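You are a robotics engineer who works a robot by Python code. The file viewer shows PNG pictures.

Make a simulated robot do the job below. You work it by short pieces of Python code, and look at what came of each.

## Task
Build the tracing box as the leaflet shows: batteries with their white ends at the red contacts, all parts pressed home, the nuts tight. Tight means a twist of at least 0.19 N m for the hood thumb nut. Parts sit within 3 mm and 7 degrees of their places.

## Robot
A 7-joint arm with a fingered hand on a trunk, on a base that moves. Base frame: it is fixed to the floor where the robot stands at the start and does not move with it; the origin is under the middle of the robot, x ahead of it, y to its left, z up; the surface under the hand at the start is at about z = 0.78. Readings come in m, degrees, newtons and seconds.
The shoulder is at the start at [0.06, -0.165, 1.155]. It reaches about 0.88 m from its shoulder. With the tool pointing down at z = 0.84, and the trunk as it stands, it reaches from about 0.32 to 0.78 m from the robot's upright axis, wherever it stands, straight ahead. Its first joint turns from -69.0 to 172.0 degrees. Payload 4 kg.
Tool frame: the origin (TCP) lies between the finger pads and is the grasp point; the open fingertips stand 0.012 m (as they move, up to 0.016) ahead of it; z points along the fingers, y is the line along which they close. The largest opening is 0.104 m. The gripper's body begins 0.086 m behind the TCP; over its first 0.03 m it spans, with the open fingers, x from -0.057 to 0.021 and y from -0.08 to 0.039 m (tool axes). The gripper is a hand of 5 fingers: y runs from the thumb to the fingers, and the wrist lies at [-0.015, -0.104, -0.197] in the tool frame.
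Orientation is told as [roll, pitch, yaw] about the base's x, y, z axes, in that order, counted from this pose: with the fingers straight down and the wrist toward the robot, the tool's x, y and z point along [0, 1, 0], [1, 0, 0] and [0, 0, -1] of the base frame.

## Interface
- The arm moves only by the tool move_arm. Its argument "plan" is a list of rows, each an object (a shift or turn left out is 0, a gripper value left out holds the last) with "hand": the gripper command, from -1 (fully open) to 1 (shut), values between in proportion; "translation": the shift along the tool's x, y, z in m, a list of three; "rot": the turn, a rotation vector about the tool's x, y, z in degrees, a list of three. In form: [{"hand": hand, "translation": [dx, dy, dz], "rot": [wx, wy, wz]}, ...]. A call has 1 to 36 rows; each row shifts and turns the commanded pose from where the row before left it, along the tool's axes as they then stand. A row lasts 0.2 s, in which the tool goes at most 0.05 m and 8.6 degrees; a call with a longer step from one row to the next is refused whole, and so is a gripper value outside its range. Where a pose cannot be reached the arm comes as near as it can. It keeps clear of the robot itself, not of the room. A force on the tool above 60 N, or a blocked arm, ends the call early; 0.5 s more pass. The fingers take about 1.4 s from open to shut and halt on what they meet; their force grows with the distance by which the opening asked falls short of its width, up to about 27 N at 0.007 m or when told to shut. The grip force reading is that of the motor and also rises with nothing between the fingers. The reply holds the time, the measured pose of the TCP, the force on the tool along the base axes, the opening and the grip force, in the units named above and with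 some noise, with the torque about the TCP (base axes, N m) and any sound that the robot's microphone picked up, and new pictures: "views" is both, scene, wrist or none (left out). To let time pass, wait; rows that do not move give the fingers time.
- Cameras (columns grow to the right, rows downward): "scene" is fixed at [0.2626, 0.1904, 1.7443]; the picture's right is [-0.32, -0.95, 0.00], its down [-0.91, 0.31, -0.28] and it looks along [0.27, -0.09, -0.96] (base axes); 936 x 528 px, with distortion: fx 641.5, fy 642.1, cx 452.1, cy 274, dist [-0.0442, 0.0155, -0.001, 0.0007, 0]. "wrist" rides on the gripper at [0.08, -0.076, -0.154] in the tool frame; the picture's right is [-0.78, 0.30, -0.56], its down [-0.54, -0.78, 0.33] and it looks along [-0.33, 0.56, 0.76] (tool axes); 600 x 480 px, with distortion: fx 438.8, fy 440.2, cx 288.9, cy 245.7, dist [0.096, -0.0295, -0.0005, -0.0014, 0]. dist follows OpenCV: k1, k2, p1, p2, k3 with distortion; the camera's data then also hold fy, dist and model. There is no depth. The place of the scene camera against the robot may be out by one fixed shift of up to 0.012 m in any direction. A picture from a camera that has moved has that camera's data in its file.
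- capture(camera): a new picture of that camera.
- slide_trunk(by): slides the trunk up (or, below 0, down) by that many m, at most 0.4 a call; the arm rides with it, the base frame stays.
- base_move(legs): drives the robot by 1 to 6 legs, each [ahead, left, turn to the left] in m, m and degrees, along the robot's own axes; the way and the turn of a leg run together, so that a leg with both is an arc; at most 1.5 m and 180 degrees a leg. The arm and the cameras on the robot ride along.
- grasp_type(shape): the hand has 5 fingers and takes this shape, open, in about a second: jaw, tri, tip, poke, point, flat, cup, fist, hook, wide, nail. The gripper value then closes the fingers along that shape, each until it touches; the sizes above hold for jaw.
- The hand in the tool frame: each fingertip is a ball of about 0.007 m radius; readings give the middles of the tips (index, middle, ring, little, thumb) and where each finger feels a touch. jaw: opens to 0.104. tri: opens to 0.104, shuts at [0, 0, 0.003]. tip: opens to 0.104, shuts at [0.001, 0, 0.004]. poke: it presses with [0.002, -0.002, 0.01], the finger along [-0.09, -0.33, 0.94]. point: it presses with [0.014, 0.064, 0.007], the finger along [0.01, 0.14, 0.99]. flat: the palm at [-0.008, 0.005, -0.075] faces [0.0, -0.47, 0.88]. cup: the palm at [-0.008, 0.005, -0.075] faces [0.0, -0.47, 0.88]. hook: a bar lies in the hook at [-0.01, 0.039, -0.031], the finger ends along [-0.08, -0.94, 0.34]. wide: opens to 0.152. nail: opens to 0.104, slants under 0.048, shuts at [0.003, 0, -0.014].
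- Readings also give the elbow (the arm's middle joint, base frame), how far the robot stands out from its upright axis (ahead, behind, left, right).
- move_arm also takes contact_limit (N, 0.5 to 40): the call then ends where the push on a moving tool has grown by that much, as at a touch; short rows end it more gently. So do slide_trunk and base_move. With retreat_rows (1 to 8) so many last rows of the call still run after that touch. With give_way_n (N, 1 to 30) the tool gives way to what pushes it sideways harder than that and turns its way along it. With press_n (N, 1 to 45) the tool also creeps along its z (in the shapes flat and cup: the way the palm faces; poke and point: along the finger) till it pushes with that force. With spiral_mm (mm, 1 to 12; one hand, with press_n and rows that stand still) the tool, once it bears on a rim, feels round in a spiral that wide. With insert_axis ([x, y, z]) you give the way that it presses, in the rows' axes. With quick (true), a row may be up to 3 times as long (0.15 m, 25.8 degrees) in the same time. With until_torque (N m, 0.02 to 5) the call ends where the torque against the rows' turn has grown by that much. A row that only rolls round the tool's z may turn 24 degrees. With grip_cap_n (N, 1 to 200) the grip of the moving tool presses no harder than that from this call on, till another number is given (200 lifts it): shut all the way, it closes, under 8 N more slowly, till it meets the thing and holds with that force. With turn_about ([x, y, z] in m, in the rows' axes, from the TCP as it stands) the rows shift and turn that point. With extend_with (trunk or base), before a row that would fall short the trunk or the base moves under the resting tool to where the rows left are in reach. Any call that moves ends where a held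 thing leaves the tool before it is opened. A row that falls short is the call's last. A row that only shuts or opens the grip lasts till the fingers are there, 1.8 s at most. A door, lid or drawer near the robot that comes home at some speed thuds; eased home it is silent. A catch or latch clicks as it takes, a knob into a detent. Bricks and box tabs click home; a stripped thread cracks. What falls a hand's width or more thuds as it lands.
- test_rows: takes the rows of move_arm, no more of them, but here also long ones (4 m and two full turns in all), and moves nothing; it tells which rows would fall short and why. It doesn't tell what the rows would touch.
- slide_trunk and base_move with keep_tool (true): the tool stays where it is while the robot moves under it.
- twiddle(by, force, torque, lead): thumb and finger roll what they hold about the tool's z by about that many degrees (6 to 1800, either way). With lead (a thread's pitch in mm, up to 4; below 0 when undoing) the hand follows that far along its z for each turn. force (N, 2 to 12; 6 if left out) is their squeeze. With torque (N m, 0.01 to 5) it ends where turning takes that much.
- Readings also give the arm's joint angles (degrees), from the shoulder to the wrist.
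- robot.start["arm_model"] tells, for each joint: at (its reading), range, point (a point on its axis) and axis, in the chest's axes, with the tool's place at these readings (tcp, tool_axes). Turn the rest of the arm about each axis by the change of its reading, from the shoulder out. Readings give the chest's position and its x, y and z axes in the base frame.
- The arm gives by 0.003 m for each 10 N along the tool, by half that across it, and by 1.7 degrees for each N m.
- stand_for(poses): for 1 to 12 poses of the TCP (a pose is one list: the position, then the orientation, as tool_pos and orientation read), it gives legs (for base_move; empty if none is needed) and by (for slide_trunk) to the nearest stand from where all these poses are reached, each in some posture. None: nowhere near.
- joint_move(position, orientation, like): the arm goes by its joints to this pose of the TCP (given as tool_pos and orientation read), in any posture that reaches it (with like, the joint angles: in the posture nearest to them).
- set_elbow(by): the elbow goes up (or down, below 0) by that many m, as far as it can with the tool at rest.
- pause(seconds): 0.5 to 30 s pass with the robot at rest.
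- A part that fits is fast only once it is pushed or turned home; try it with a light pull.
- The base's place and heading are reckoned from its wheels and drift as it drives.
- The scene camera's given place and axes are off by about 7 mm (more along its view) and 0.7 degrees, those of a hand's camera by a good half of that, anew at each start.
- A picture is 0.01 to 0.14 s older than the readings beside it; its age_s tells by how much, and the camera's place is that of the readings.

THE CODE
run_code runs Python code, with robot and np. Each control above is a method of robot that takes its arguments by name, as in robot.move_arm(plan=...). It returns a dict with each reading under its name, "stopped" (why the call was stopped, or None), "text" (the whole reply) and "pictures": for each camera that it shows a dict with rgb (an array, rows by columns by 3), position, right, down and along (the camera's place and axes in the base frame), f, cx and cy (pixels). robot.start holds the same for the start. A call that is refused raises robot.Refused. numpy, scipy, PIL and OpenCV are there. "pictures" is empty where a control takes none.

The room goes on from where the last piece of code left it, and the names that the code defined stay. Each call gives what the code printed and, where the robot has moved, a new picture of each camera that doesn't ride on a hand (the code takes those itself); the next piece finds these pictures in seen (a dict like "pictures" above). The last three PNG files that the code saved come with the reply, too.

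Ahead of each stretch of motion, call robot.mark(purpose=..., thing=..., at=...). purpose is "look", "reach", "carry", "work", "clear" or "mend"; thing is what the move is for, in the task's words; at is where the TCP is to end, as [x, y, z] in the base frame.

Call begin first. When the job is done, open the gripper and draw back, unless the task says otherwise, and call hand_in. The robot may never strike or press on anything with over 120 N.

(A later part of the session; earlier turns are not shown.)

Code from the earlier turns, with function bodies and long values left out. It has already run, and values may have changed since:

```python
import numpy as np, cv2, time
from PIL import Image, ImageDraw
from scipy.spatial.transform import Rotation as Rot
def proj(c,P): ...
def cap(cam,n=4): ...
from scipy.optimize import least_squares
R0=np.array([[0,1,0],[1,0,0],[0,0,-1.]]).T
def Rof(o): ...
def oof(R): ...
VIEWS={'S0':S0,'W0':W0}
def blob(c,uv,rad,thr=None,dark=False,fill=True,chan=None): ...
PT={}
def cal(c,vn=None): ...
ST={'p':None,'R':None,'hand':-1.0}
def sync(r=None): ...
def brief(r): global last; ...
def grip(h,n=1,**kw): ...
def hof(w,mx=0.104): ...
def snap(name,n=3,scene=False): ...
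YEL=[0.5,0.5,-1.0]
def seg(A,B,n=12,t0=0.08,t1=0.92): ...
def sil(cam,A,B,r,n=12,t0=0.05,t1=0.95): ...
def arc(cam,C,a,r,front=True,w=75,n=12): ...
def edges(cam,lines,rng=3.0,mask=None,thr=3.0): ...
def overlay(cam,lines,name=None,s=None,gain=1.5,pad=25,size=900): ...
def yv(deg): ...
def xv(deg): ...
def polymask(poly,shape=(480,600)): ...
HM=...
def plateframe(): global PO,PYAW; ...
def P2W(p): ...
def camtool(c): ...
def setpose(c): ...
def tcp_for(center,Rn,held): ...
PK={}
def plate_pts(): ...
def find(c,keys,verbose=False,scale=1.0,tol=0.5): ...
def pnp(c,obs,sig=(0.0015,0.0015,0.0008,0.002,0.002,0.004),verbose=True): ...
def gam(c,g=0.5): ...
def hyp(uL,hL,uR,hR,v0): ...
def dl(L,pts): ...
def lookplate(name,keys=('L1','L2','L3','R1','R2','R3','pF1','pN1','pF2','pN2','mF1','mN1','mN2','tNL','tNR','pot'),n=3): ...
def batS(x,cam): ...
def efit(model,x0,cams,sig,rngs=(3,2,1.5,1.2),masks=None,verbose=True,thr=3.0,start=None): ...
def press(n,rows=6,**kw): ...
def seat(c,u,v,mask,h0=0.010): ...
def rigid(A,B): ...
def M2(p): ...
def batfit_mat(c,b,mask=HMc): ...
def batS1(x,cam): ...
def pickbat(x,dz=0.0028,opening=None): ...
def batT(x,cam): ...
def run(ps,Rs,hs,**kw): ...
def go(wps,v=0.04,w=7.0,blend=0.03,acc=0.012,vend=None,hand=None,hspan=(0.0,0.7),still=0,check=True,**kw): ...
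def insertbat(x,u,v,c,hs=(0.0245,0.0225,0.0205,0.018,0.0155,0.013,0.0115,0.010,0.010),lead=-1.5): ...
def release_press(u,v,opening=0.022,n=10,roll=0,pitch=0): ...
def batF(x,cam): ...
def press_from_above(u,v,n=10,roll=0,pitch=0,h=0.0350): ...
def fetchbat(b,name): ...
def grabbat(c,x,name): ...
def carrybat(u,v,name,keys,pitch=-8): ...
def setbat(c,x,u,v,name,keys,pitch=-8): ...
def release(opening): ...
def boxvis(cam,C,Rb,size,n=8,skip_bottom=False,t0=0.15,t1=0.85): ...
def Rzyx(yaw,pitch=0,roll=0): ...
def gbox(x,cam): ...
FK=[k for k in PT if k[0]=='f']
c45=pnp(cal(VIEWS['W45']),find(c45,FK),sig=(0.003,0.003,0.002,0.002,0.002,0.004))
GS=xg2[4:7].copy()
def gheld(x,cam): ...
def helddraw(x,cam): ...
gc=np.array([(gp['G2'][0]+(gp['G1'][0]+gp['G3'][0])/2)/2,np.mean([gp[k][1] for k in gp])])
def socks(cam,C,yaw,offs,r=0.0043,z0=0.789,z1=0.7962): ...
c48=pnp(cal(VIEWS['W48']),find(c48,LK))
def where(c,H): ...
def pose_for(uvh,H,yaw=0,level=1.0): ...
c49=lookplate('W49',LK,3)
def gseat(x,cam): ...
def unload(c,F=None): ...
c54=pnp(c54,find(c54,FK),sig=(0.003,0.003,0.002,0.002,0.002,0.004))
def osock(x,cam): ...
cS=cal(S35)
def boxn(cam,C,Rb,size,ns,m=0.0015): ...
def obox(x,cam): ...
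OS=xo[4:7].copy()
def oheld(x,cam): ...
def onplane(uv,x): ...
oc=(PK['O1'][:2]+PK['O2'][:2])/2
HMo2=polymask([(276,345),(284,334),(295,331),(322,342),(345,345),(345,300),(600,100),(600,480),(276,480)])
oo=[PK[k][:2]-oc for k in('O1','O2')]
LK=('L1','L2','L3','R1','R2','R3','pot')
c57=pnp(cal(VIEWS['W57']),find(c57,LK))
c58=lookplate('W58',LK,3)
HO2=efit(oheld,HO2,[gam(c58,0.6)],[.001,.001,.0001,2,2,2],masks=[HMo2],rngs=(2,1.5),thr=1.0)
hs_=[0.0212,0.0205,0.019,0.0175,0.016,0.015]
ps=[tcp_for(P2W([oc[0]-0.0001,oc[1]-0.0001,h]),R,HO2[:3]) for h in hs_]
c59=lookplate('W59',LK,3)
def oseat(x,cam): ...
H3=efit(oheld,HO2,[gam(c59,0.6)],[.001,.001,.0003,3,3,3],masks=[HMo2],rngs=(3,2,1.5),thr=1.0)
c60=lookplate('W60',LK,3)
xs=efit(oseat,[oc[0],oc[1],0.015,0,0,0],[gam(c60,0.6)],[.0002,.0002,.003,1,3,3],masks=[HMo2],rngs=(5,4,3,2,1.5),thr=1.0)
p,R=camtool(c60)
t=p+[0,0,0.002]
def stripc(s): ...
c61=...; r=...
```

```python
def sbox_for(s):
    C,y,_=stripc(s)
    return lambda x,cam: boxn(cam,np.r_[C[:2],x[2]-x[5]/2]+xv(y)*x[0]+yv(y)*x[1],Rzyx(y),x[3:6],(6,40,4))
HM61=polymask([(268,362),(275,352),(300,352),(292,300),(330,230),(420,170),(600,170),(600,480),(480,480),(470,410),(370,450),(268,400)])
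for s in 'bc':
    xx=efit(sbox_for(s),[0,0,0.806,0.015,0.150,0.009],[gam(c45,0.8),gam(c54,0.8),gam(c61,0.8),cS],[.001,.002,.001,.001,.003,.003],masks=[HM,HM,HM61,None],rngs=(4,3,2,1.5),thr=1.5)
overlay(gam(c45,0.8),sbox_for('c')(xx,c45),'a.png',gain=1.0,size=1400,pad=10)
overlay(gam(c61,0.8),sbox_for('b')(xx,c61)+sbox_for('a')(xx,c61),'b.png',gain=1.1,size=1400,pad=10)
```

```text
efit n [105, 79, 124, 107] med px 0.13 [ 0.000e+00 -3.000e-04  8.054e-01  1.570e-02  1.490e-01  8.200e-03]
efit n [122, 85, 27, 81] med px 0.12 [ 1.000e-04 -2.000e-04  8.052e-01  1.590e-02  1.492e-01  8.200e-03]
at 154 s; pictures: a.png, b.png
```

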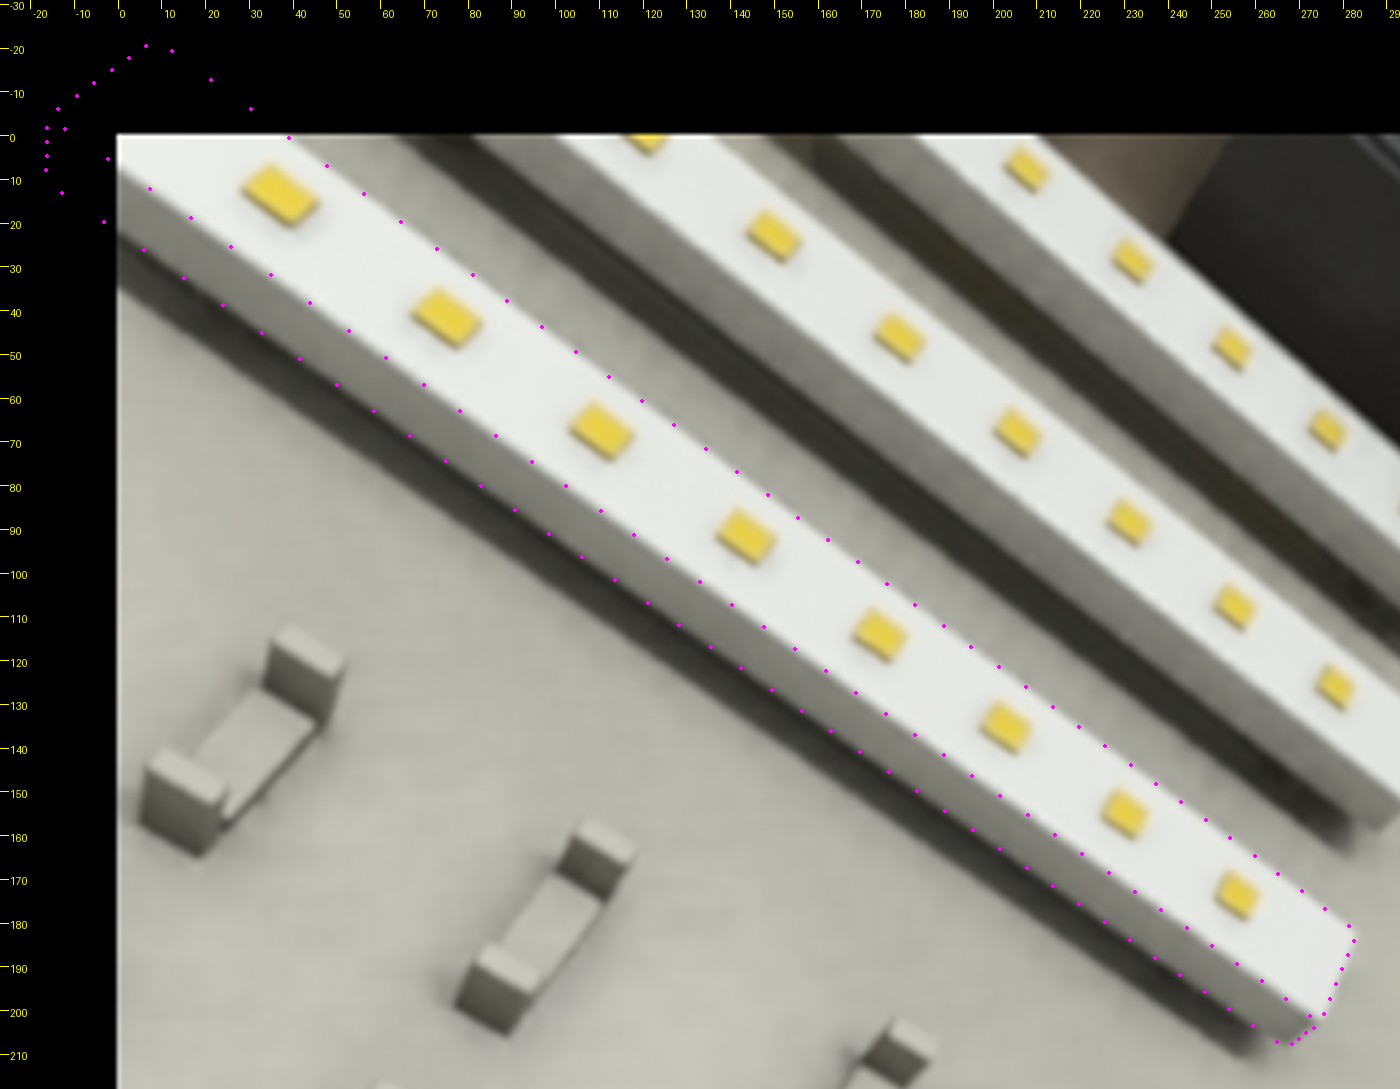

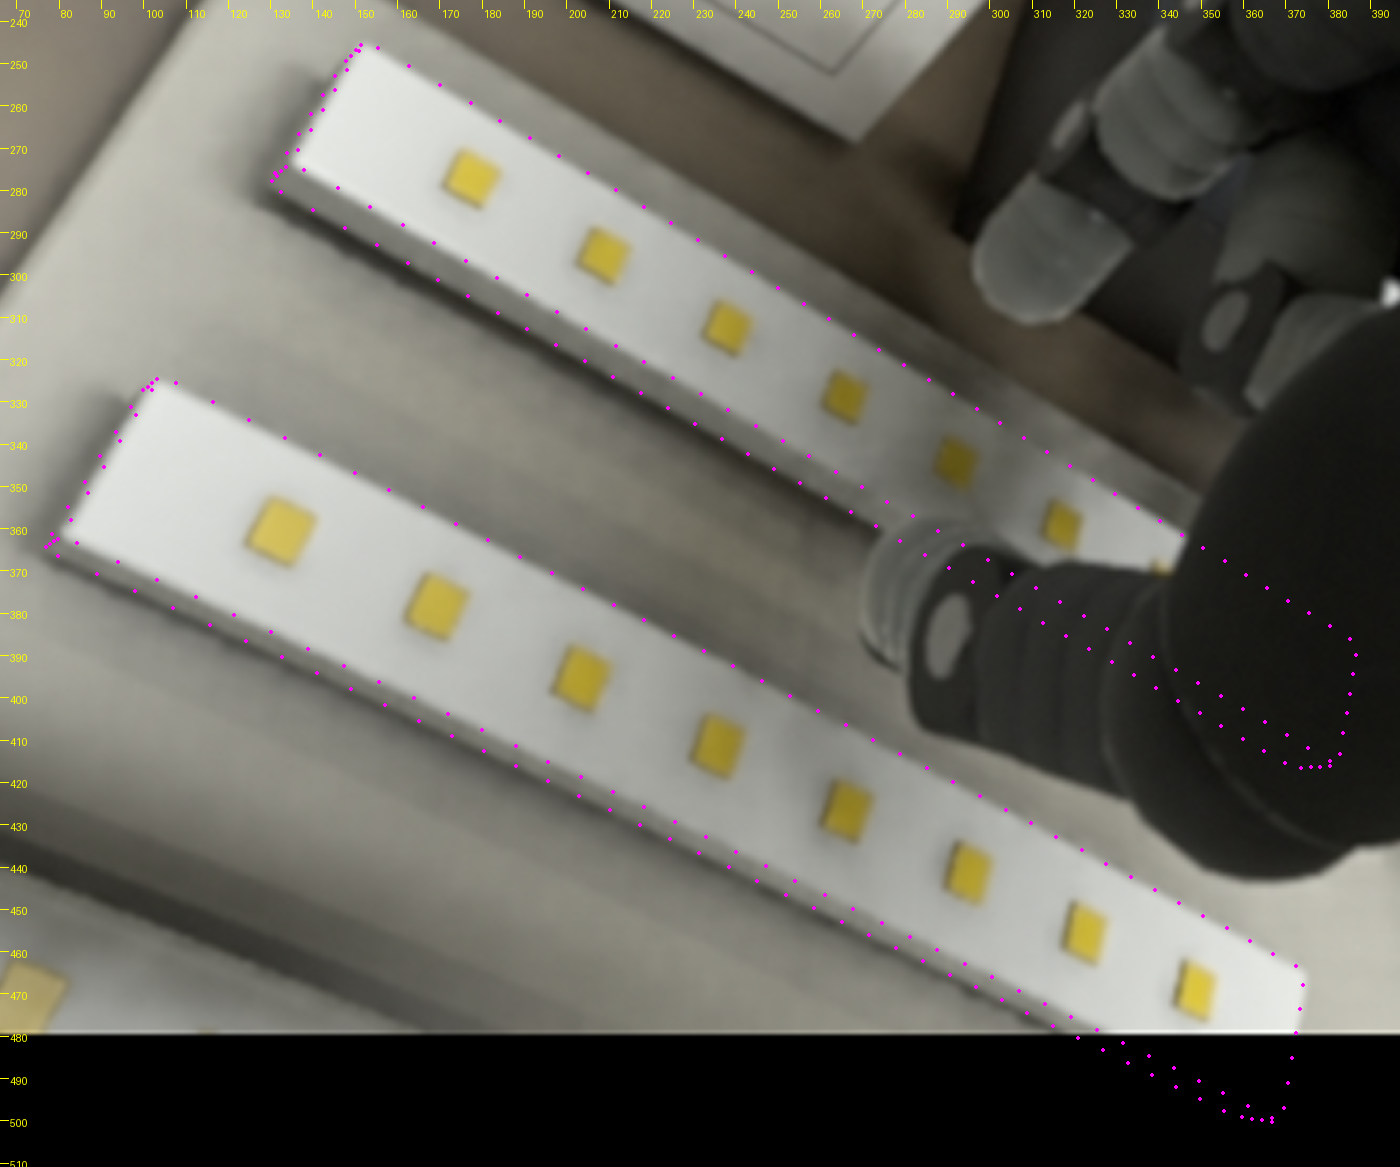

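```python
SS=np.array([0.0158,0.1492,0.0082])
def scen(s):
    C,y,_=stripc(s); return np.r_[C[:2],0.8012]-yv(y)*0.0002,y
def sheld(x,cam):
    p,R=camtool(cam); return boxn(cam,p+R@x[:3],R@R0.T@Rzyx(x[3],x[4],x[5]),SS,(7,50,4))
def toH(c,C,Rb):
    p,R=camtool(c); e=Rot.from_matrix(R0@R.T@Rb).as_euler('xyz',degrees=True); return np.r_[R.T@(C-p),e[2],e[1],e[0]]
SHELD=np.array([0.0003,-0.0010,0.0045])
def grabstrip(c,s,name,keys):
    C,y=scen(s); setpose(c); Rg=Rof([0,-3,y-0.8]); t=C-Rg@SHELD
    r=go([(t,Rg)],v=0.012,acc=0.006,still=1,check=False,contact_limit=None) if False else go([(t,Rg)],v=0.012,acc=0.006,still=1,check=False)
    c=cal(snap(name,2)); c=pnp(c,find(c,keys),verbose=False); p,R=camtool(c); e=R.T@(C-p)-SHELD; print('off mm',(e*1000).round(1),oof(R))
    if np.abs(e).max()>0.0035: return c,None
    setpose(c); t=ST['p']+R@(e*0.9)
    r=run([t,t],[R]*2,[None,1.0],grip_cap_n=7.5) if np.abs(e).max()>0.0009 else grip(1.0,grip_cap_n=7.5)
    c=cal(snap(name+'b',3)); c=pnp(c,find(c,keys),verbose=False)
    H=toH(c,C,Rzyx(y)); print('held',H.round(4)); return c,H
KB=['fa0','fa1','fa2','fa3']+['fb%d'%i for i in range(8)]
c62,HS=grabstrip(c61,'a','W62',KB)
Image.fromarray(np.clip(gam(c62,0.8)['rgb'],0,255).astype(np.uint8)).resize((1200,960),Image.LANCZOS).save('a.png')
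if HS is not None: overlay(gam(c62,0.8),sheld(HS,c62),'b.png',gain=1.1,size=1400,pad=10)
```

```text
tool in map [0.6002 0.0223 0.8284] [-0.04 -0.19 -4.81]  reading-map mm [ 0.7 -0.  -0.8]
time_s: 155.2 | tool_pos: [0.6011, 0.0218, 0.8062] | orientation: [0.1, -2.6, -5.5] | wrist_force: [1.0, -0.2, 0.3] | torque: [0.04, 0.03, 0.03] | opening: 0.0243 | gripper_force: 0.0 | fingertips: [[-0.0001, 0.0187, 0.0046], [-0.009, -0.0032, -0.0471], [-0.0254, -0.0076, -0.0561], [-0.036, -0.0079, -0.0617], [-0.0004, -0.0209, 0.0034]] | joint angles: [69.0, 50.2, -91.6, 111.4, 30.6, -68.1, 81.0] | elbow: [0.3295, -0.2498, 1.0699] | joints allow a turn about the tool's z of: [110.0, -50.0]
   err mm [-0.5  0.1  0.5] deg [0.14 0.39 0.18]
mount [ 0.0808 -0.0752 -0.1531] [ 0.01  0.16 -0.03]
off mm [-0.1  0.2  2.1] [-0.00629415 -2.67774602 -5.52968241]
tool in map [0.6013 0.0218 0.8078] [-0.01 -2.68 -5.53]  reading-map mm [-0.2 -0.  -1.6]
time_s: 156.5 | tool_pos: [0.6024, 0.0221, 0.8033] | orientation: [-0.2, -3.1, -5.9] | wrist_force: [3.0, 0.8, 0.1] | torque: [-0.05, 0.03, -0.02] | opening: 0.0118 | gripper_force: 8.1 | fingertips: [[0.0014, 0.0104, 0.0041], [-0.0071, -0.0023, -0.0494], [-0.0249, -0.0068, -0.0576], [-0.0363, -0.0077, -0.0643], [0.0002, -0.0152, 0.0035]] | touch: [[0.0003, 0.0066, 0.0046], -, -, -, [0.0005, -0.0088, 0.0032]] | joint angles: [68.5, 49.9, -91.6, 111.2, 29.4, -68.3, 81.8] | elbow: [0.328, -0.2487, 1.0651] | joints allow a turn about the tool's z of: [110.0, -50.0]
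   err mm [ 0.8  0.4 -2.6] deg [-0.23 -0.4  -0.38]
mount [ 0.0805 -0.0757 -0.155 ] [-0.   -0.1   0.04]
held [-4.0000e-04 -1.4000e-03  2.8000e-03  1.0454e+00  3.0857e+00 -9.9600e-02]
at 157 s; pictures: scene, a.png, b.png
```

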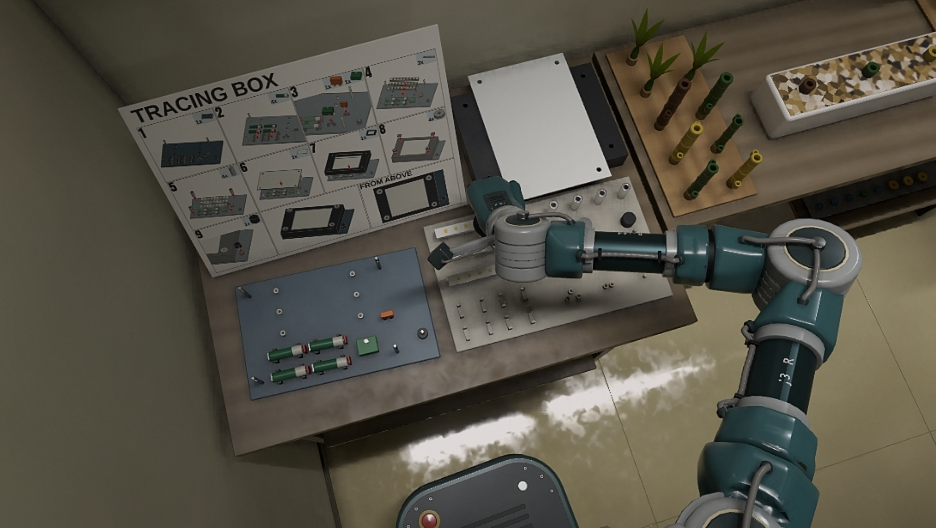

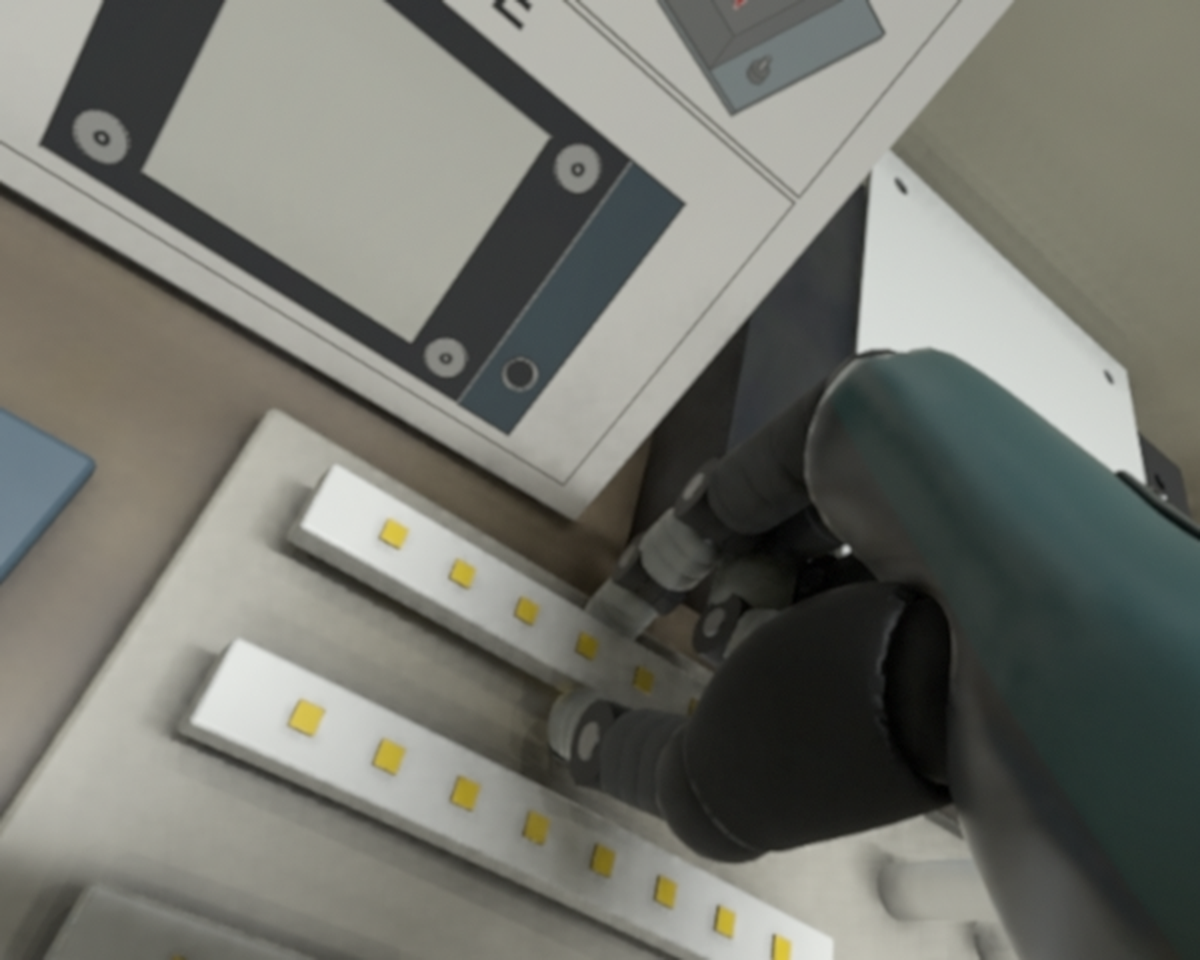

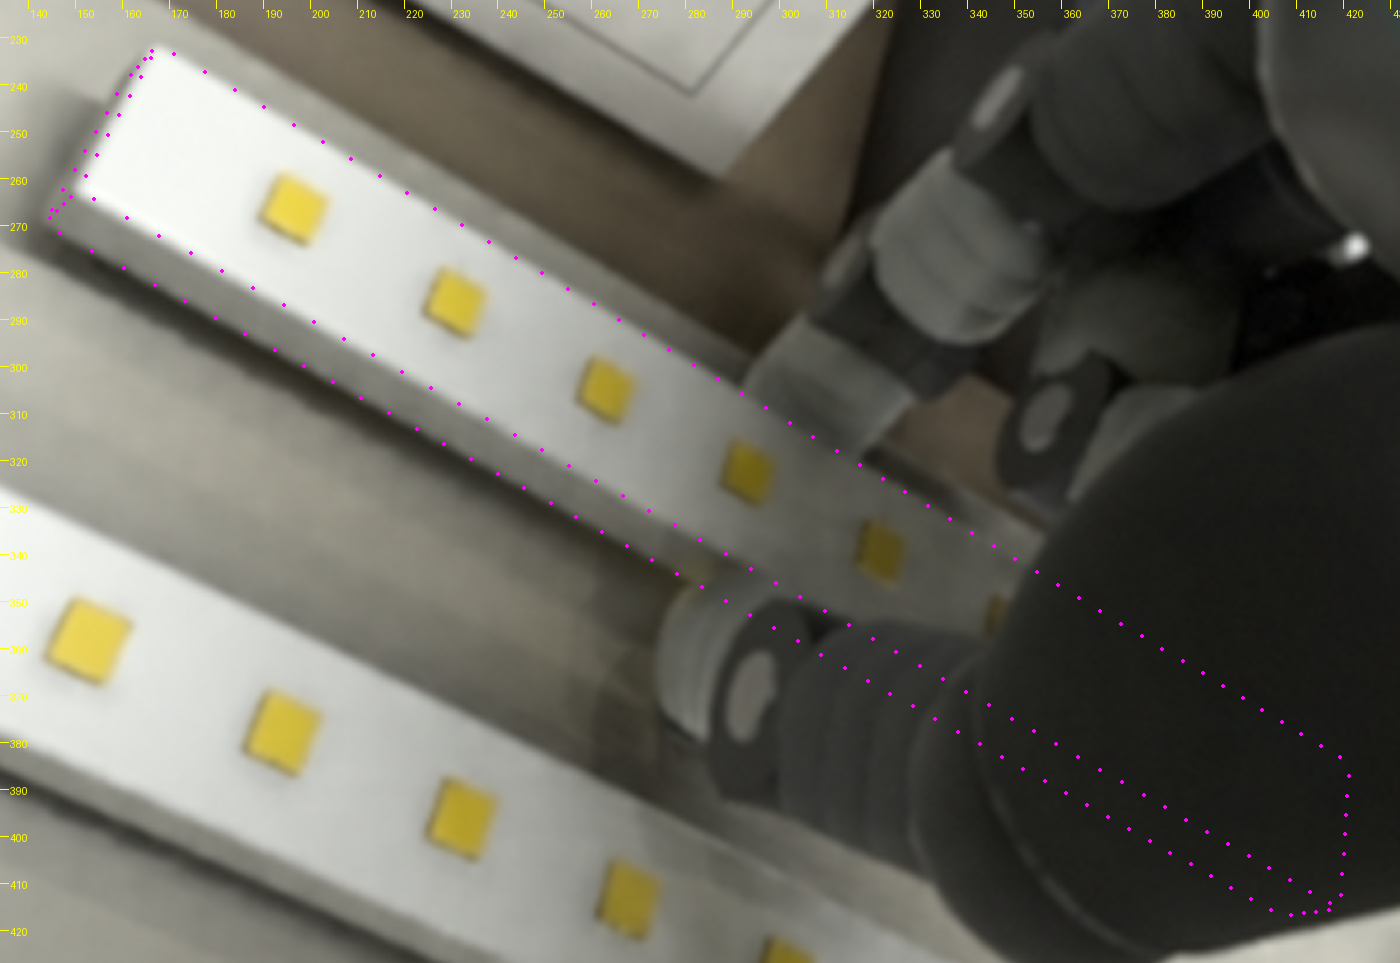

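```python
HMs=polymask([(270,362),(280,345),(300,346),(340,355),(345,335),(322,318),(288,300),(330,230),(420,170),(600,170),(600,480),(480,480),(470,410),(370,450),(268,400)])
def sockpair(i): a,b=PK['L%d'%i],PK['R%d'%i]; return (a[:2]+b[:2])/2,np.degrees(np.arctan2(-(a[0]-b[0]),a[1]-b[1]))
def fitstrip(c,H,sig=(.002,.002,.0008,2,3,3),rngs=(6,4,3,2,1.5)):
    return efit(sheld,H,[gam(c,0.8)],sig,masks=[HMs],rngs=rngs,thr=1.5)
def carrystrip(c,H,i,name,keys):
    setpose(c); F=np.array(last['wrist_force']); sc,sy=sockpair(i); t,Rn=pose_for([sc[0],sc[1],0.0255],H,yaw=sy)
    robot.mark(purpose='carry',thing='LED strip',at=[float(v) for v in t-[0,0,0.013]])
    p0=ST['p'].copy()
    r=go([(p0+[F[0]*0.0004,0,0.030],None),([(p0[0]+t[0])/2,0.10,0.866],None),([t[0],t[1]-0.02,0.866],Rn),([t[0],t[1],0.845],Rn),(t,Rn)],blend=0.022,acc=0.009,still=1)
    c=cal(snap(name,4)); Image.fromarray(np.clip(gam(c,0.7)['rgb'],0,255).astype(np.uint8)).resize((1200,960),Image.LANCZOS).save('a.png')
    return c
for i in(1,2,3): print(sockpair(i))
c63=carrystrip(c62,HS,3,'W63',LK)
```

```text
(array([ 6.60175549e-02, -4.24530191e-05]), np.float64(0.004340009887872179))
(array([ 3.19759613e-02, -7.74231001e-05]), np.float64(-0.0012563033245843144))
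(array([-2.18980445e-03, -2.43278772e-05]), np.float64(-0.05813449795417537))
tool in map [0.6021 0.0223 0.8041] [ 0.16 -3.08 -5.92]  reading-map mm [ 0.3 -0.2 -0.8]
time_s: 159.9 | tool_pos: [0.5282, 0.3049, 0.8162] | orientation: [0.1, -3.0, -7.0] | wrist_force: [-0.6, -0.7, -0.8] | torque: [0.0, 0.02, -0.02] | opening: 0.0111 | gripper_force: 7.8 | fingertips: [[0.0014, 0.0104, 0.0041], [-0.0073, -0.0035, -0.0594], [-0.0249, -0.005, -0.0645], [-0.0361, -0.0054, -0.0707], [0.0014, -0.0145, 0.0035]] | touch: [[0.0004, 0.0071, 0.003], -, -, -, [0.0005, -0.0091, 0.0037]] | joint angles: [68.1, 5.4, -93.9, 100.1, 28.2, -96.8, 101.2] | elbow: [0.4245, -0.0144, 1.027] | joints allow a turn about the tool's z of: [90.0, -240.0]
   err mm [-2.7 -1.3 -1.2] deg [-0.05  0.09  0.44]
mount [ 0.0819 -0.0748 -0.1551] [ 0.05  0.04 -0.06]
at 160 s; pictures: scene, a.png
```

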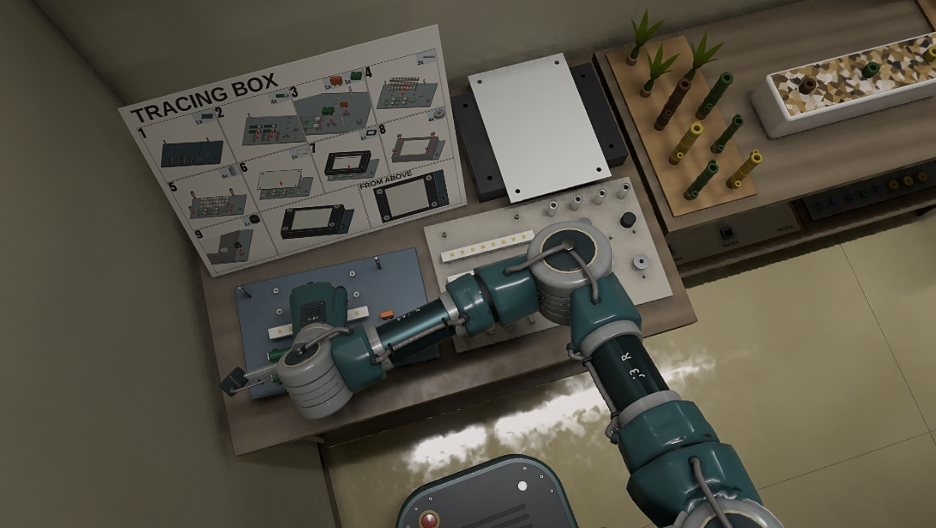

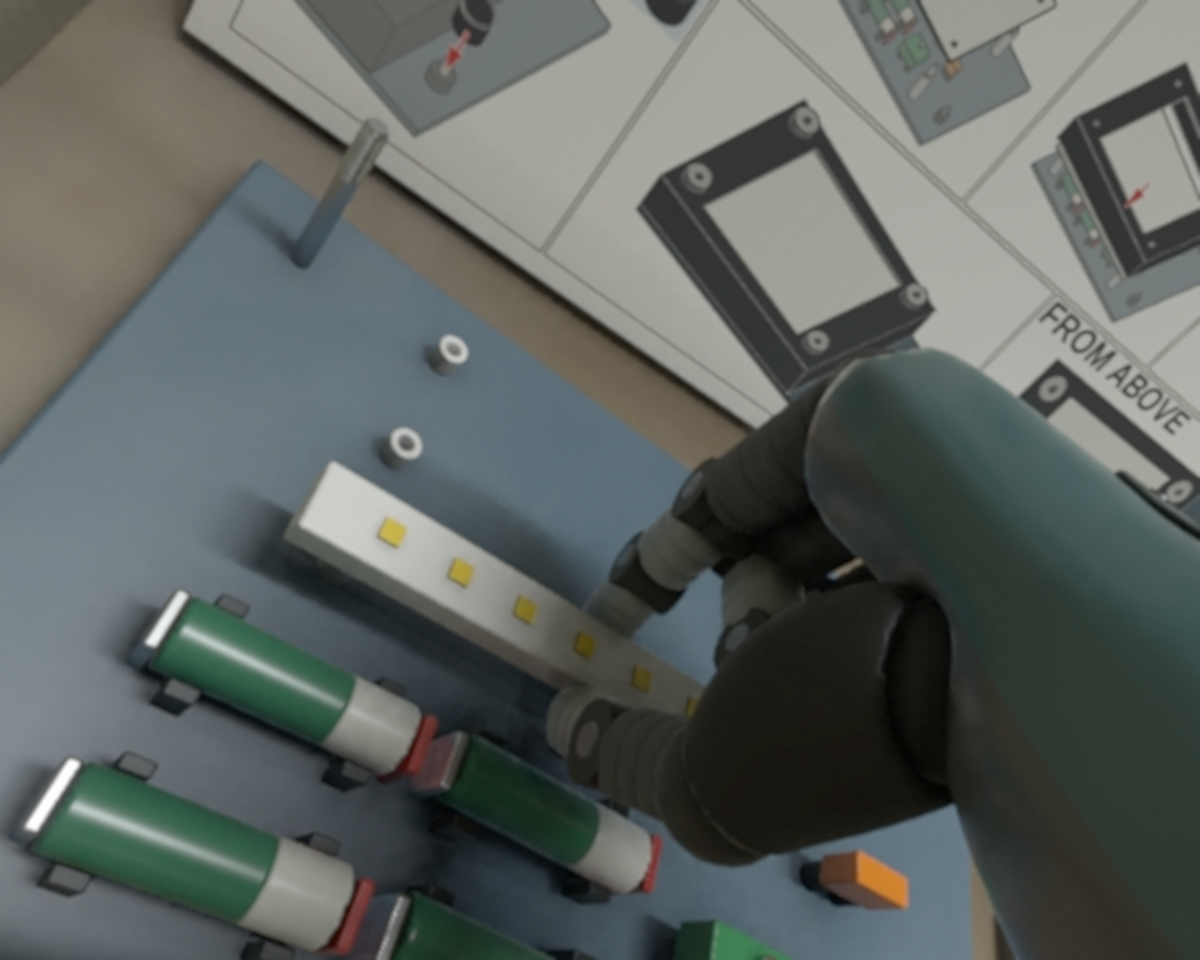

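```python
def movecam(c0,d,piv):
    o=dict(c0); Rr=Rot.from_rotvec(d[3:]).as_matrix(); o['position']=Rr@(c0['position']-piv)+piv+d[:3]
    for k in('right','down','along'): o[k]=Rr@c0[k]
    return o
def epnp(c,lines,mask,obs=None,sig=(0.002,0.002,0.0012,0.0015,0.0015,0.003),rngs=(4,3,2,1.5),g=0.7,thr=2.0,verbose=True):
    sig=np.array(sig); piv=camtool(c)[0]; z=np.zeros(6); c0={k:v for k,v in c.items() if k!='rgb'}; img=gam(c,g)['rgb']
    obs=obs or {}; P=np.array([P2W(PK[k]) if k in PK else PT[k] for k in obs]).reshape(-1,3); uv=np.array(list(obs.values())).reshape(-1,2)
    if len(obs)>=2:
        z=least_squares(lambda z:np.r_[((proj(movecam(c0,z*sig,piv),P)-uv)/0.35).ravel(),z],z,loss='soft_l1').x
    for rg in rngs:
        cc=movecam(c0,z*sig,piv); cc['rgb']=img; L=lines(cc); E=edges(cc,L,rg,mask,thr)
        X=np.array([L[li][j] for li,j,q,n,w in E]); Q=np.array([e[2] for e in E]); N=np.array([e[3] for e in E]); W=np.array([e[4] for e in E])
        raw=lambda z:((proj(movecam(c0,z*sig,piv),X)-Q)*N).sum(1)*W
        def f(z):
            r=raw(z)/0.7; pr=((proj(movecam(c0,z*sig,piv),P)-uv)/0.25).ravel() if len(obs) else []
            r=np.r_[r,pr]; return np.r_[np.sign(r)*np.sqrt(np.log1p(r*r)),z]
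        z=least_squares(f,z).x
    o=movecam(c0,z*sig,piv); o['rgb']=c['rgb']
    if verbose: print('epnp n',len(E),'med %.2f'%np.median(np.abs(raw(z))),'mm',((z*sig)[:3]*1000).round(1),'deg',np.degrees((z*sig)[3:]).round(2),{k:round(float(np.linalg.norm(proj(o,P[i])-uv[i])),1) for i,k in enumerate(obs)})
    return o
# calibrate plate outline, studs and batteries from well located views
def pl_lines(x,cam):
    uF,uN,vL,vR=x
    return [seg(P2W([uF,vL,0]),P2W([uF,vR,0]),60,0.02,0.98),seg(P2W([uF,vL,0]),P2W([uN,vL,0]),40,0.03,0.97),seg(P2W([uF,vR,0]),P2W([uN,vR,0]),40,0.03,0.97),seg(P2W([uN,vL,0]),P2W([uN,vR,0]),60,0.02,0.98)]
print({k:(PK[k]*1000).round(1) for k in('cFL','cFR','cNL')})
c63p=pnp(cal(VIEWS['W63']),find(cal(VIEWS['W63']),('L1','L2')))
HMall=polymask([(268,362),(272,330),(290,290),(330,225),(420,170),(480,170),(600,230),(600,480),(500,480),(470,410),(370,450),(268,400)])
XP=efit(pl_lines,[0.0887,-0.0897,0.124,-0.1645],[gam(c,0.7) for c in(c48,c49,c57,c58,c63p)],[.002]*4,masks=[HMall]*5,rngs=(4,3,2),thr=1.5)
BU={}
def batw(x,cam):
    A=P2W([x[0],x[1]+0.0245,x[2]]);B=P2W([x[0],x[1]-0.0245,x[2]]);a=yv(PYAW)
    return sil(cam,A,B,x[3],16)+[arc(cam,P2W([x[0],x[1]+x[4],x[2]]),a,x[3],True,60,10)]
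for nm,u,v in(('FL',-0.0334,0.058),('FR',-0.0334,-0.004),('NL',-0.0655,0.058),('NR',-0.0655,-0.004)):
    BU[nm]=efit(batw,[u,v,0.010,0.0072,-0.009],[gam(c,0.7) for c in(c48,c49,c57,c58,c63p)],[.002,.0001,.002,.0004,.004],masks=[HMall]*5,rngs=(6,4,3,2,1.5),thr=1.5)
def studlines(cam,ks=('tFL','tFR','tNL','tNR'),h0=0.002,h1=0.033):
    L=[]
    for k in ks:
        q=PK[k]; L+=sil(cam,P2W([q[0],q[1],h0]),P2W([q[0],q[1],h1]),0.00285,10)
    return L
def platemodel(cam):
    L=pl_lines(XP,cam)+studlines(cam)+oseat([oc[0],oc[1],0.0138,0,0,0],cam)+boxn(cam,P2W([gc[0],gc[1],0.0138]),Rzyx(PYAW),GS,(10,12,4))
    for b in BU.values(): L+=batw(b,cam)
    return L
def shownlines(c,L,name,g=0.7,s=2):
    im=Image.fromarray(np.clip(gam(c,g)['rgb'],0,255).astype(np.uint8)).resize((c['rgb'].shape[1]*s,c['rgb'].shape[0]*s),Image.LANCZOS); d=ImageDraw.Draw(im)
    for l in L:
        z=(l-c['position'])@c['along']
        for q in (proj(c,l)[z>0.02]+0.5)*s: d.ellipse([q[0]-1.2,q[1]-1.2,q[0]+1.2,q[1]+1.2],fill=(255,0,255))
    im.save(name)
c=cal(VIEWS['W63']); c63=epnp(c,platemodel,HMall,find(c,('L1','L2')))
HS2=fitstrip(c63,HS); where(c63,HS2)
shownlines(c63,platemodel(c63)+sheld(HS2,c63),'a.png')
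```

```text
{'cFL': array([ 88.6, 124.2,   0. ]), 'cFR': array([  88.1, -164.6,    0. ]), 'cNL': array([-90., 124.,   0.])}
pnp shift mm [-0.6 -0.1 -0.3] deg [-0.    0.02  0.02] {'L1': 0.1, 'L2': 0.1}
efit n [83, 81, 51, 48, 56] med px 0.16 [ 0.0886 -0.0903  0.1241 -0.164 ]
efit n [40, 39, 0, 0, 42] med px 0.39 [-0.0348  0.058   0.0117  0.0072 -0.009 ]
efit n [40, 41, 39, 40, 27] med px 0.39 [-0.0346 -0.004   0.0117  0.0073 -0.009 ]
efit n [27, 27, 0, 0, 40] med px 0.36 [-0.0667  0.058   0.0118  0.0073 -0.0091]
efit n [41, 42, 25, 27, 6] med px 0.39 [-0.0665 -0.004   0.011   0.0072 -0.0091]
epnp n 253 med 0.38 mm [-0.4 -0.3 -0.8] deg [ 0.18  0.05 -0.01] {'L1': 0.1, 'L2': 0.0}
efit n [96] med px 0.13 [ 1.2000e-03 -1.5000e-03  2.6000e-03  2.3455e+00  2.5855e+00  2.4706e+00]
part in plate mm [-3.86  1.44 24.7 ] rpy [ 2.58 -0.39  1.72]
at 160 s; pictures: a.png
```

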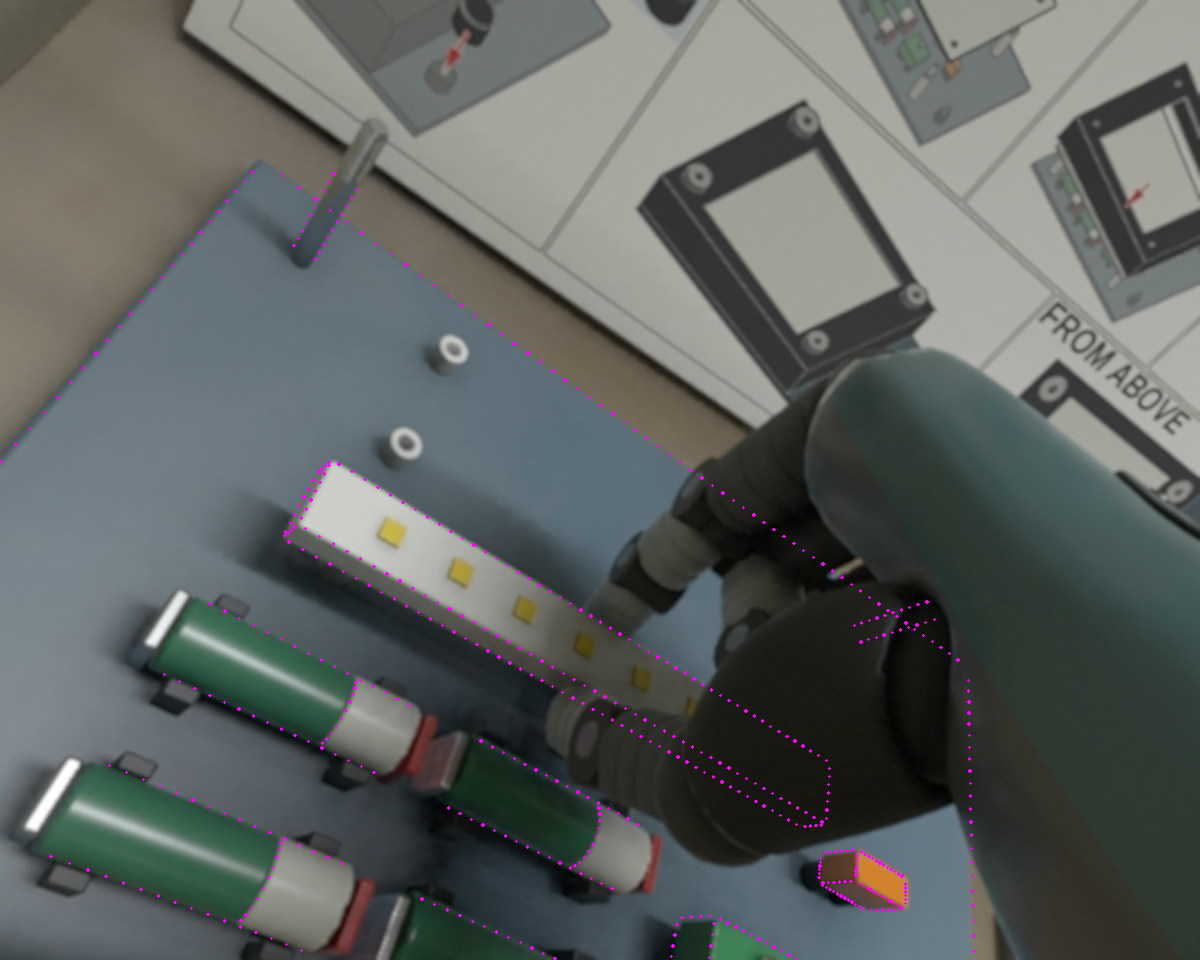

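```python
def lookscene(keys,n=6):
    c=cal(cap('scene',n)); ob=find(c,keys); return pnp(c,ob,sig=(0.001,0.001,0.0003,0.0005,0.0005,0.001))
DV=(3.5-np.arange(8))*0.01659+0.0002
def sworld(H,cw):
    p,R=camtool(cw); return p+R@H[:3],R@R0.T@Rzyx(*H[3:6])
def sdots(H,cw):
    C,Rb=sworld(H,cw); return C+np.c_[np.zeros(8),DV,np.full(8,0.0056)]@Rb.T
def getdots(c,P,idx):
    o={}
    for i in idx:
        uv=proj(c,P[i]); rad=0.0048*c['f']/np.linalg.norm(P[i]-c['position'])
        n=blob(c,uv,rad*1.2,chan=YEL); n=blob(c,n,rad,chan=YEL) if n is not None else None
        if n is not None and np.hypot(*(np.array(n)-uv))<rad*1.2: o[i]=np.array(n)
    return o
def fitstrip2(cw,cs,H0,sidx=(0,7),sig=(.002,.002,.001,2,1.5,2),prior=None,verbose=True):
    sig=np.array(sig); H0=np.array(H0); z=np.zeros(6); gw=gam(cw,0.8)
    dw=getdots(cw,sdots(H0,cw),range(5)); ds=getdots(cs,sdots(H0,cw),sidx) if cs is not None else {}
    def dres(z):
        P=sdots(H0+z*sig,cw)
        return np.r_[np.ravel([(proj(cw,P[i])-u)/0.2 for i,u in dw.items()]),np.ravel([(proj(cs,P[i])-u)/0.15 for i,u in ds.items()])]
    z=least_squares(lambda z:np.r_[dres(z),z],z,loss='soft_l1').x
    def sl(H):
        C,Rb=sworld(H,cw); h=SS/2; L=[]
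        for s in(1,-1):
            L+=[seg(C+Rb@[h[0],s*0.056,h[2]],C+Rb@[h[0],s*0.072,h[2]],7,0,1),seg(C+Rb@[-0.005,s*h[1],h[2]],C+Rb@[0.005,s*h[1],h[2]],4,0,1)]
        return L
    H=H0+z*sig
    if verbose: print('dots w',list(dw),'s',list(ds),'res',np.round(dres(z)*0.2,1),H.round(4))
    return H
s63=lookscene(('L1','L2','R1','R2','pot'))
HS2=fitstrip2(c63,s63,HS); where(c63,HS2)
C,Rb=sworld(HS2,c63)
overlay(s63,[sdots(HS2,c63)]+boxn(s63,C,Rb,SS,(3,20,2)),'a.png',gain=1.4,size=1300,pad=15)
```

```text
pnp shift mm [-0.  0. -0.] deg [-0.    0.    0.01] {'L1': 0.1, 'L2': 0.8, 'R1': 0.0, 'R2': 0.0, 'pot': 2.0}
dots w [0, 1, 2, 3, 4] s [0, 7] res [ 0.1  0.   0.   0.1 -0.1 -0.1  0.   0.1 -0.  -0.1  0.1 -0.  -0.2  0.1] [ 3.0000e-04 -1.7000e-03  2.4000e-03  1.4098e+00  3.0643e+00  6.1950e-01]
part in plate mm [-4.05  0.52 24.92] rpy [0.77 0.09 0.79]
at 160 s; pictures: a.png
```

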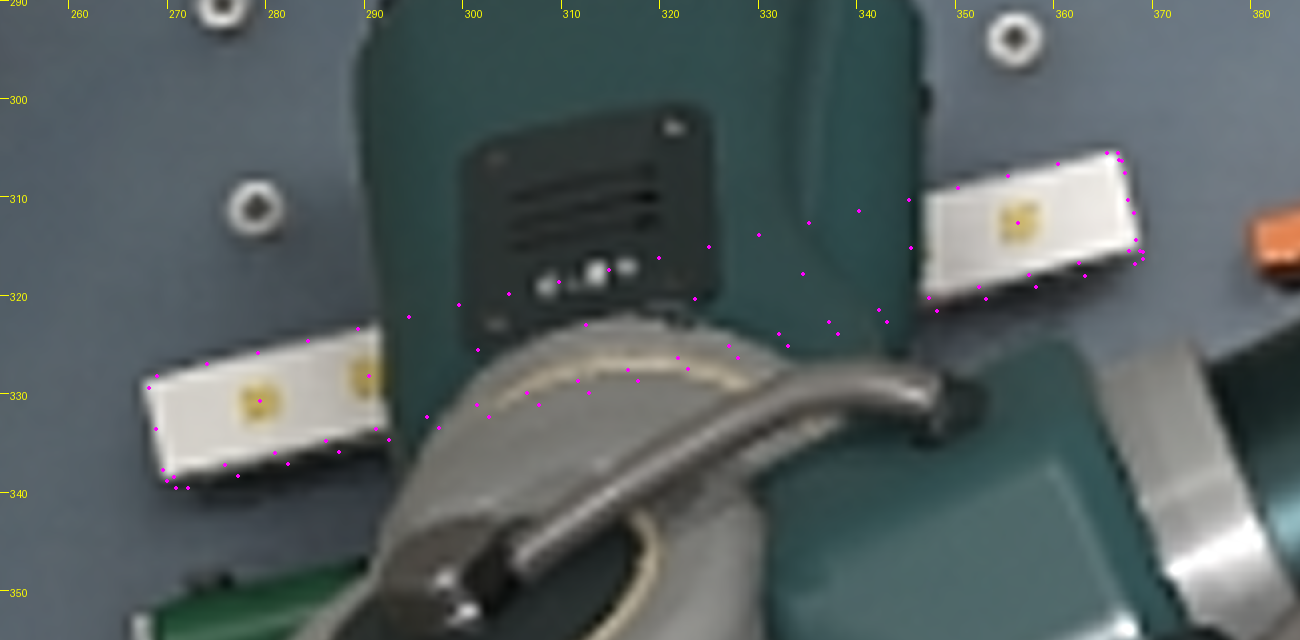

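```python
def looks(name,H,wk,sk,model=None):
    c=cal(snap(name,3)); c=epnp(c,model or platemodel,HMall,find(c,wk)); s=lookscene(sk); H=fitstrip2(c,s,H,sig=(.001,.001,.001,1,1,1)); q,e=where(c,H); return c,s,H,q,e
sc,sy=sockpair(3); setpose(c63)
t,Rn=pose_for([sc[0],sc[1],0.0208],HS2,yaw=sy)
r=run([(ST['p']+t)/2,t,t,t],[Rn]*4,[None]*4)
c64,s64,HS2,q,e=looks('W64',HS2,('L1','L2'),('L1','R1','R2'))
```

```text
tool in map [0.5293 0.3062 0.8164] [ 0.23 -2.97 -6.96]  reading-map mm [-1.1 -1.3 -0.2]
time_s: 161.0 | tool_pos: [0.5315, 0.3051, 0.8116] | orientation: [-1.0, -3.2, -8.0] | wrist_force: [-0.1, -0.6, -0.4] | mean force: [0.02, -0.04, -0.11] | torque: [0.01, 0.0, 0.02] | opening: 0.0111 | gripper_force: 7.9 | fingertips: [[0.0014, 0.0104, 0.0041], [-0.0073, -0.0035, -0.0594], [-0.0249, -0.005, -0.0645], [-0.0361, -0.0054, -0.0707], [0.0014, -0.0145, 0.0035]] | touch: [[0.0013, 0.0071, 0.0041], -, -, -, [0.0017, -0.0084, 0.0033]] | joint angles: [67.9, 4.6, -94.2, 98.6, 28.1, -97.7, 101.3] | elbow: [0.4238, -0.0135, 1.0259] | joints allow a turn about the tool's z of: [90.0, -240.0]
   err mm [ 0.4 -0.4 -0.7] deg [-0.47 -0.06 -0.26]
mount [ 0.0793 -0.0765 -0.1545] [ 0.06 -0.03  0.03]
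epnp n 251 med 0.36 mm [0.5 0.8 0.4] deg [0.17 0.07 0.09] {'L1': 0.1, 'L2': 0.1}
pnp shift mm [-0.  0. -0.] deg [-0. -0. -0.] {'L1': 0.1, 'R1': 0.0, 'R2': 0.1}
dots w [0, 1, 2, 3, 4] s [0, 7] res [ 0.1  0.   0.   0.  -0.1 -0.1 -0.   0.   0.  -0.   0.1  0.  -0.1  0. ] [ 3.0000e-04 -1.8000e-03  2.3000e-03  1.4271e+00  3.0583e+00  6.9720e-01]
part in plate mm [-1.780e+00 -1.000e-02  2.075e+01] rpy [-0.17 -0.07 -0.19]
at 161 s; pictures: scene
```

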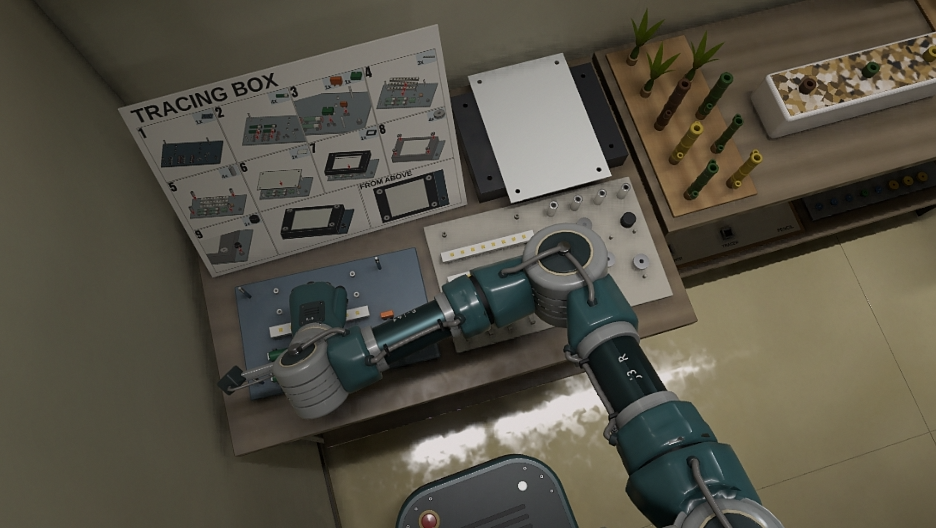

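```python
def lowerstrip(c,H,i,q):
    sc,sy=sockpair(i); setpose(c); R=ST['R']
    hs_=[q[2]-0.0008,0.0185,0.017,0.0155,0.014,0.0128]
    ps=[tcp_for(P2W([sc[0],sc[1],h]),R,H[:3]) for h in hs_]
    return run(ps,[R]*len(ps),[None]*len(ps),contact_limit=4)
r=lowerstrip(c64,HS2,3,q)
c65,s65,HS3,q,e=looks('W65',HS2,('L1','L2'),('L1','R1','R2'))
overlay(gam(c65,0.6),sheld(HS3,c65)+socks(c65,P2W([*sockpair(3)[0],0]),PYAW,[(0,0.060)],r=0.004,z1=0.7969),'b.png',gain=1.2,size=1400,pad=10)
```

```text
tool in map [0.5315 0.3054 0.8122] [-0.79 -3.15 -7.9 ]  reading-map mm [-0.  -0.3 -0.6]
time_s: 162.6 | tool_pos: [0.5306, 0.3049, 0.8077] | orientation: [-0.9, -3.2, -8.0] | wrist_force: [0.3, 0.1, 1.6] | torque: [0.01, 0.03, -0.01] | opening: 0.0112 | gripper_force: 7.6 | fingertips: [[0.0014, 0.0104, 0.0041], [-0.0073, -0.0035, -0.0594], [-0.0249, -0.005, -0.0645], [-0.0361, -0.0054, -0.0707], [0.0014, -0.0145, 0.0035]] | touch: [[0.0013, 0.0063, 0.004], -, -, -, [0.0012, -0.0089, 0.0028]] | joint angles: [67.6, 4.6, -94.3, 98.3, 27.8, -97.4, 101.3] | elbow: [0.427, -0.0081, 1.0222] | joints allow a turn about the tool's z of: [90.0, -240.0] | stopped in row 6: the force on the tool changed by as much as was asked; the commanded pose now lies on the row's line, as far along as the tool got
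   err mm [-0.5 -0.5  3.4] deg [-0.12 -0.04 -0.1 ]
mount [ 0.0798 -0.0755 -0.1552] [ 0.01  0.08 -0.05]
epnp n 245 med 0.35 mm [0.3 1.2 0. ] deg [0.24 0.07 0.11] {'L1': 0.1, 'L2': 0.1}
pnp shift mm [-0.  0. -0.] deg [-0. -0. -0.] {'L1': 0.1, 'R1': 0.0, 'R2': 0.1}
dots w [0, 1, 2, 3, 4] s [0, 7] res [ 0.   0.   0.  -0.1 -0.   0.   0.   0.1 -0.  -0.1  0.2  0.  -0.1  0.1] [ 4.0000e-04 -2.1000e-03  1.8000e-03  1.5331e+00  3.0255e+00  8.4880e-01]
part in plate mm [-2.3   0.19 17.91] rpy [ 0.   -0.08 -0.07]
at 163 s; pictures: scene, b.png
```

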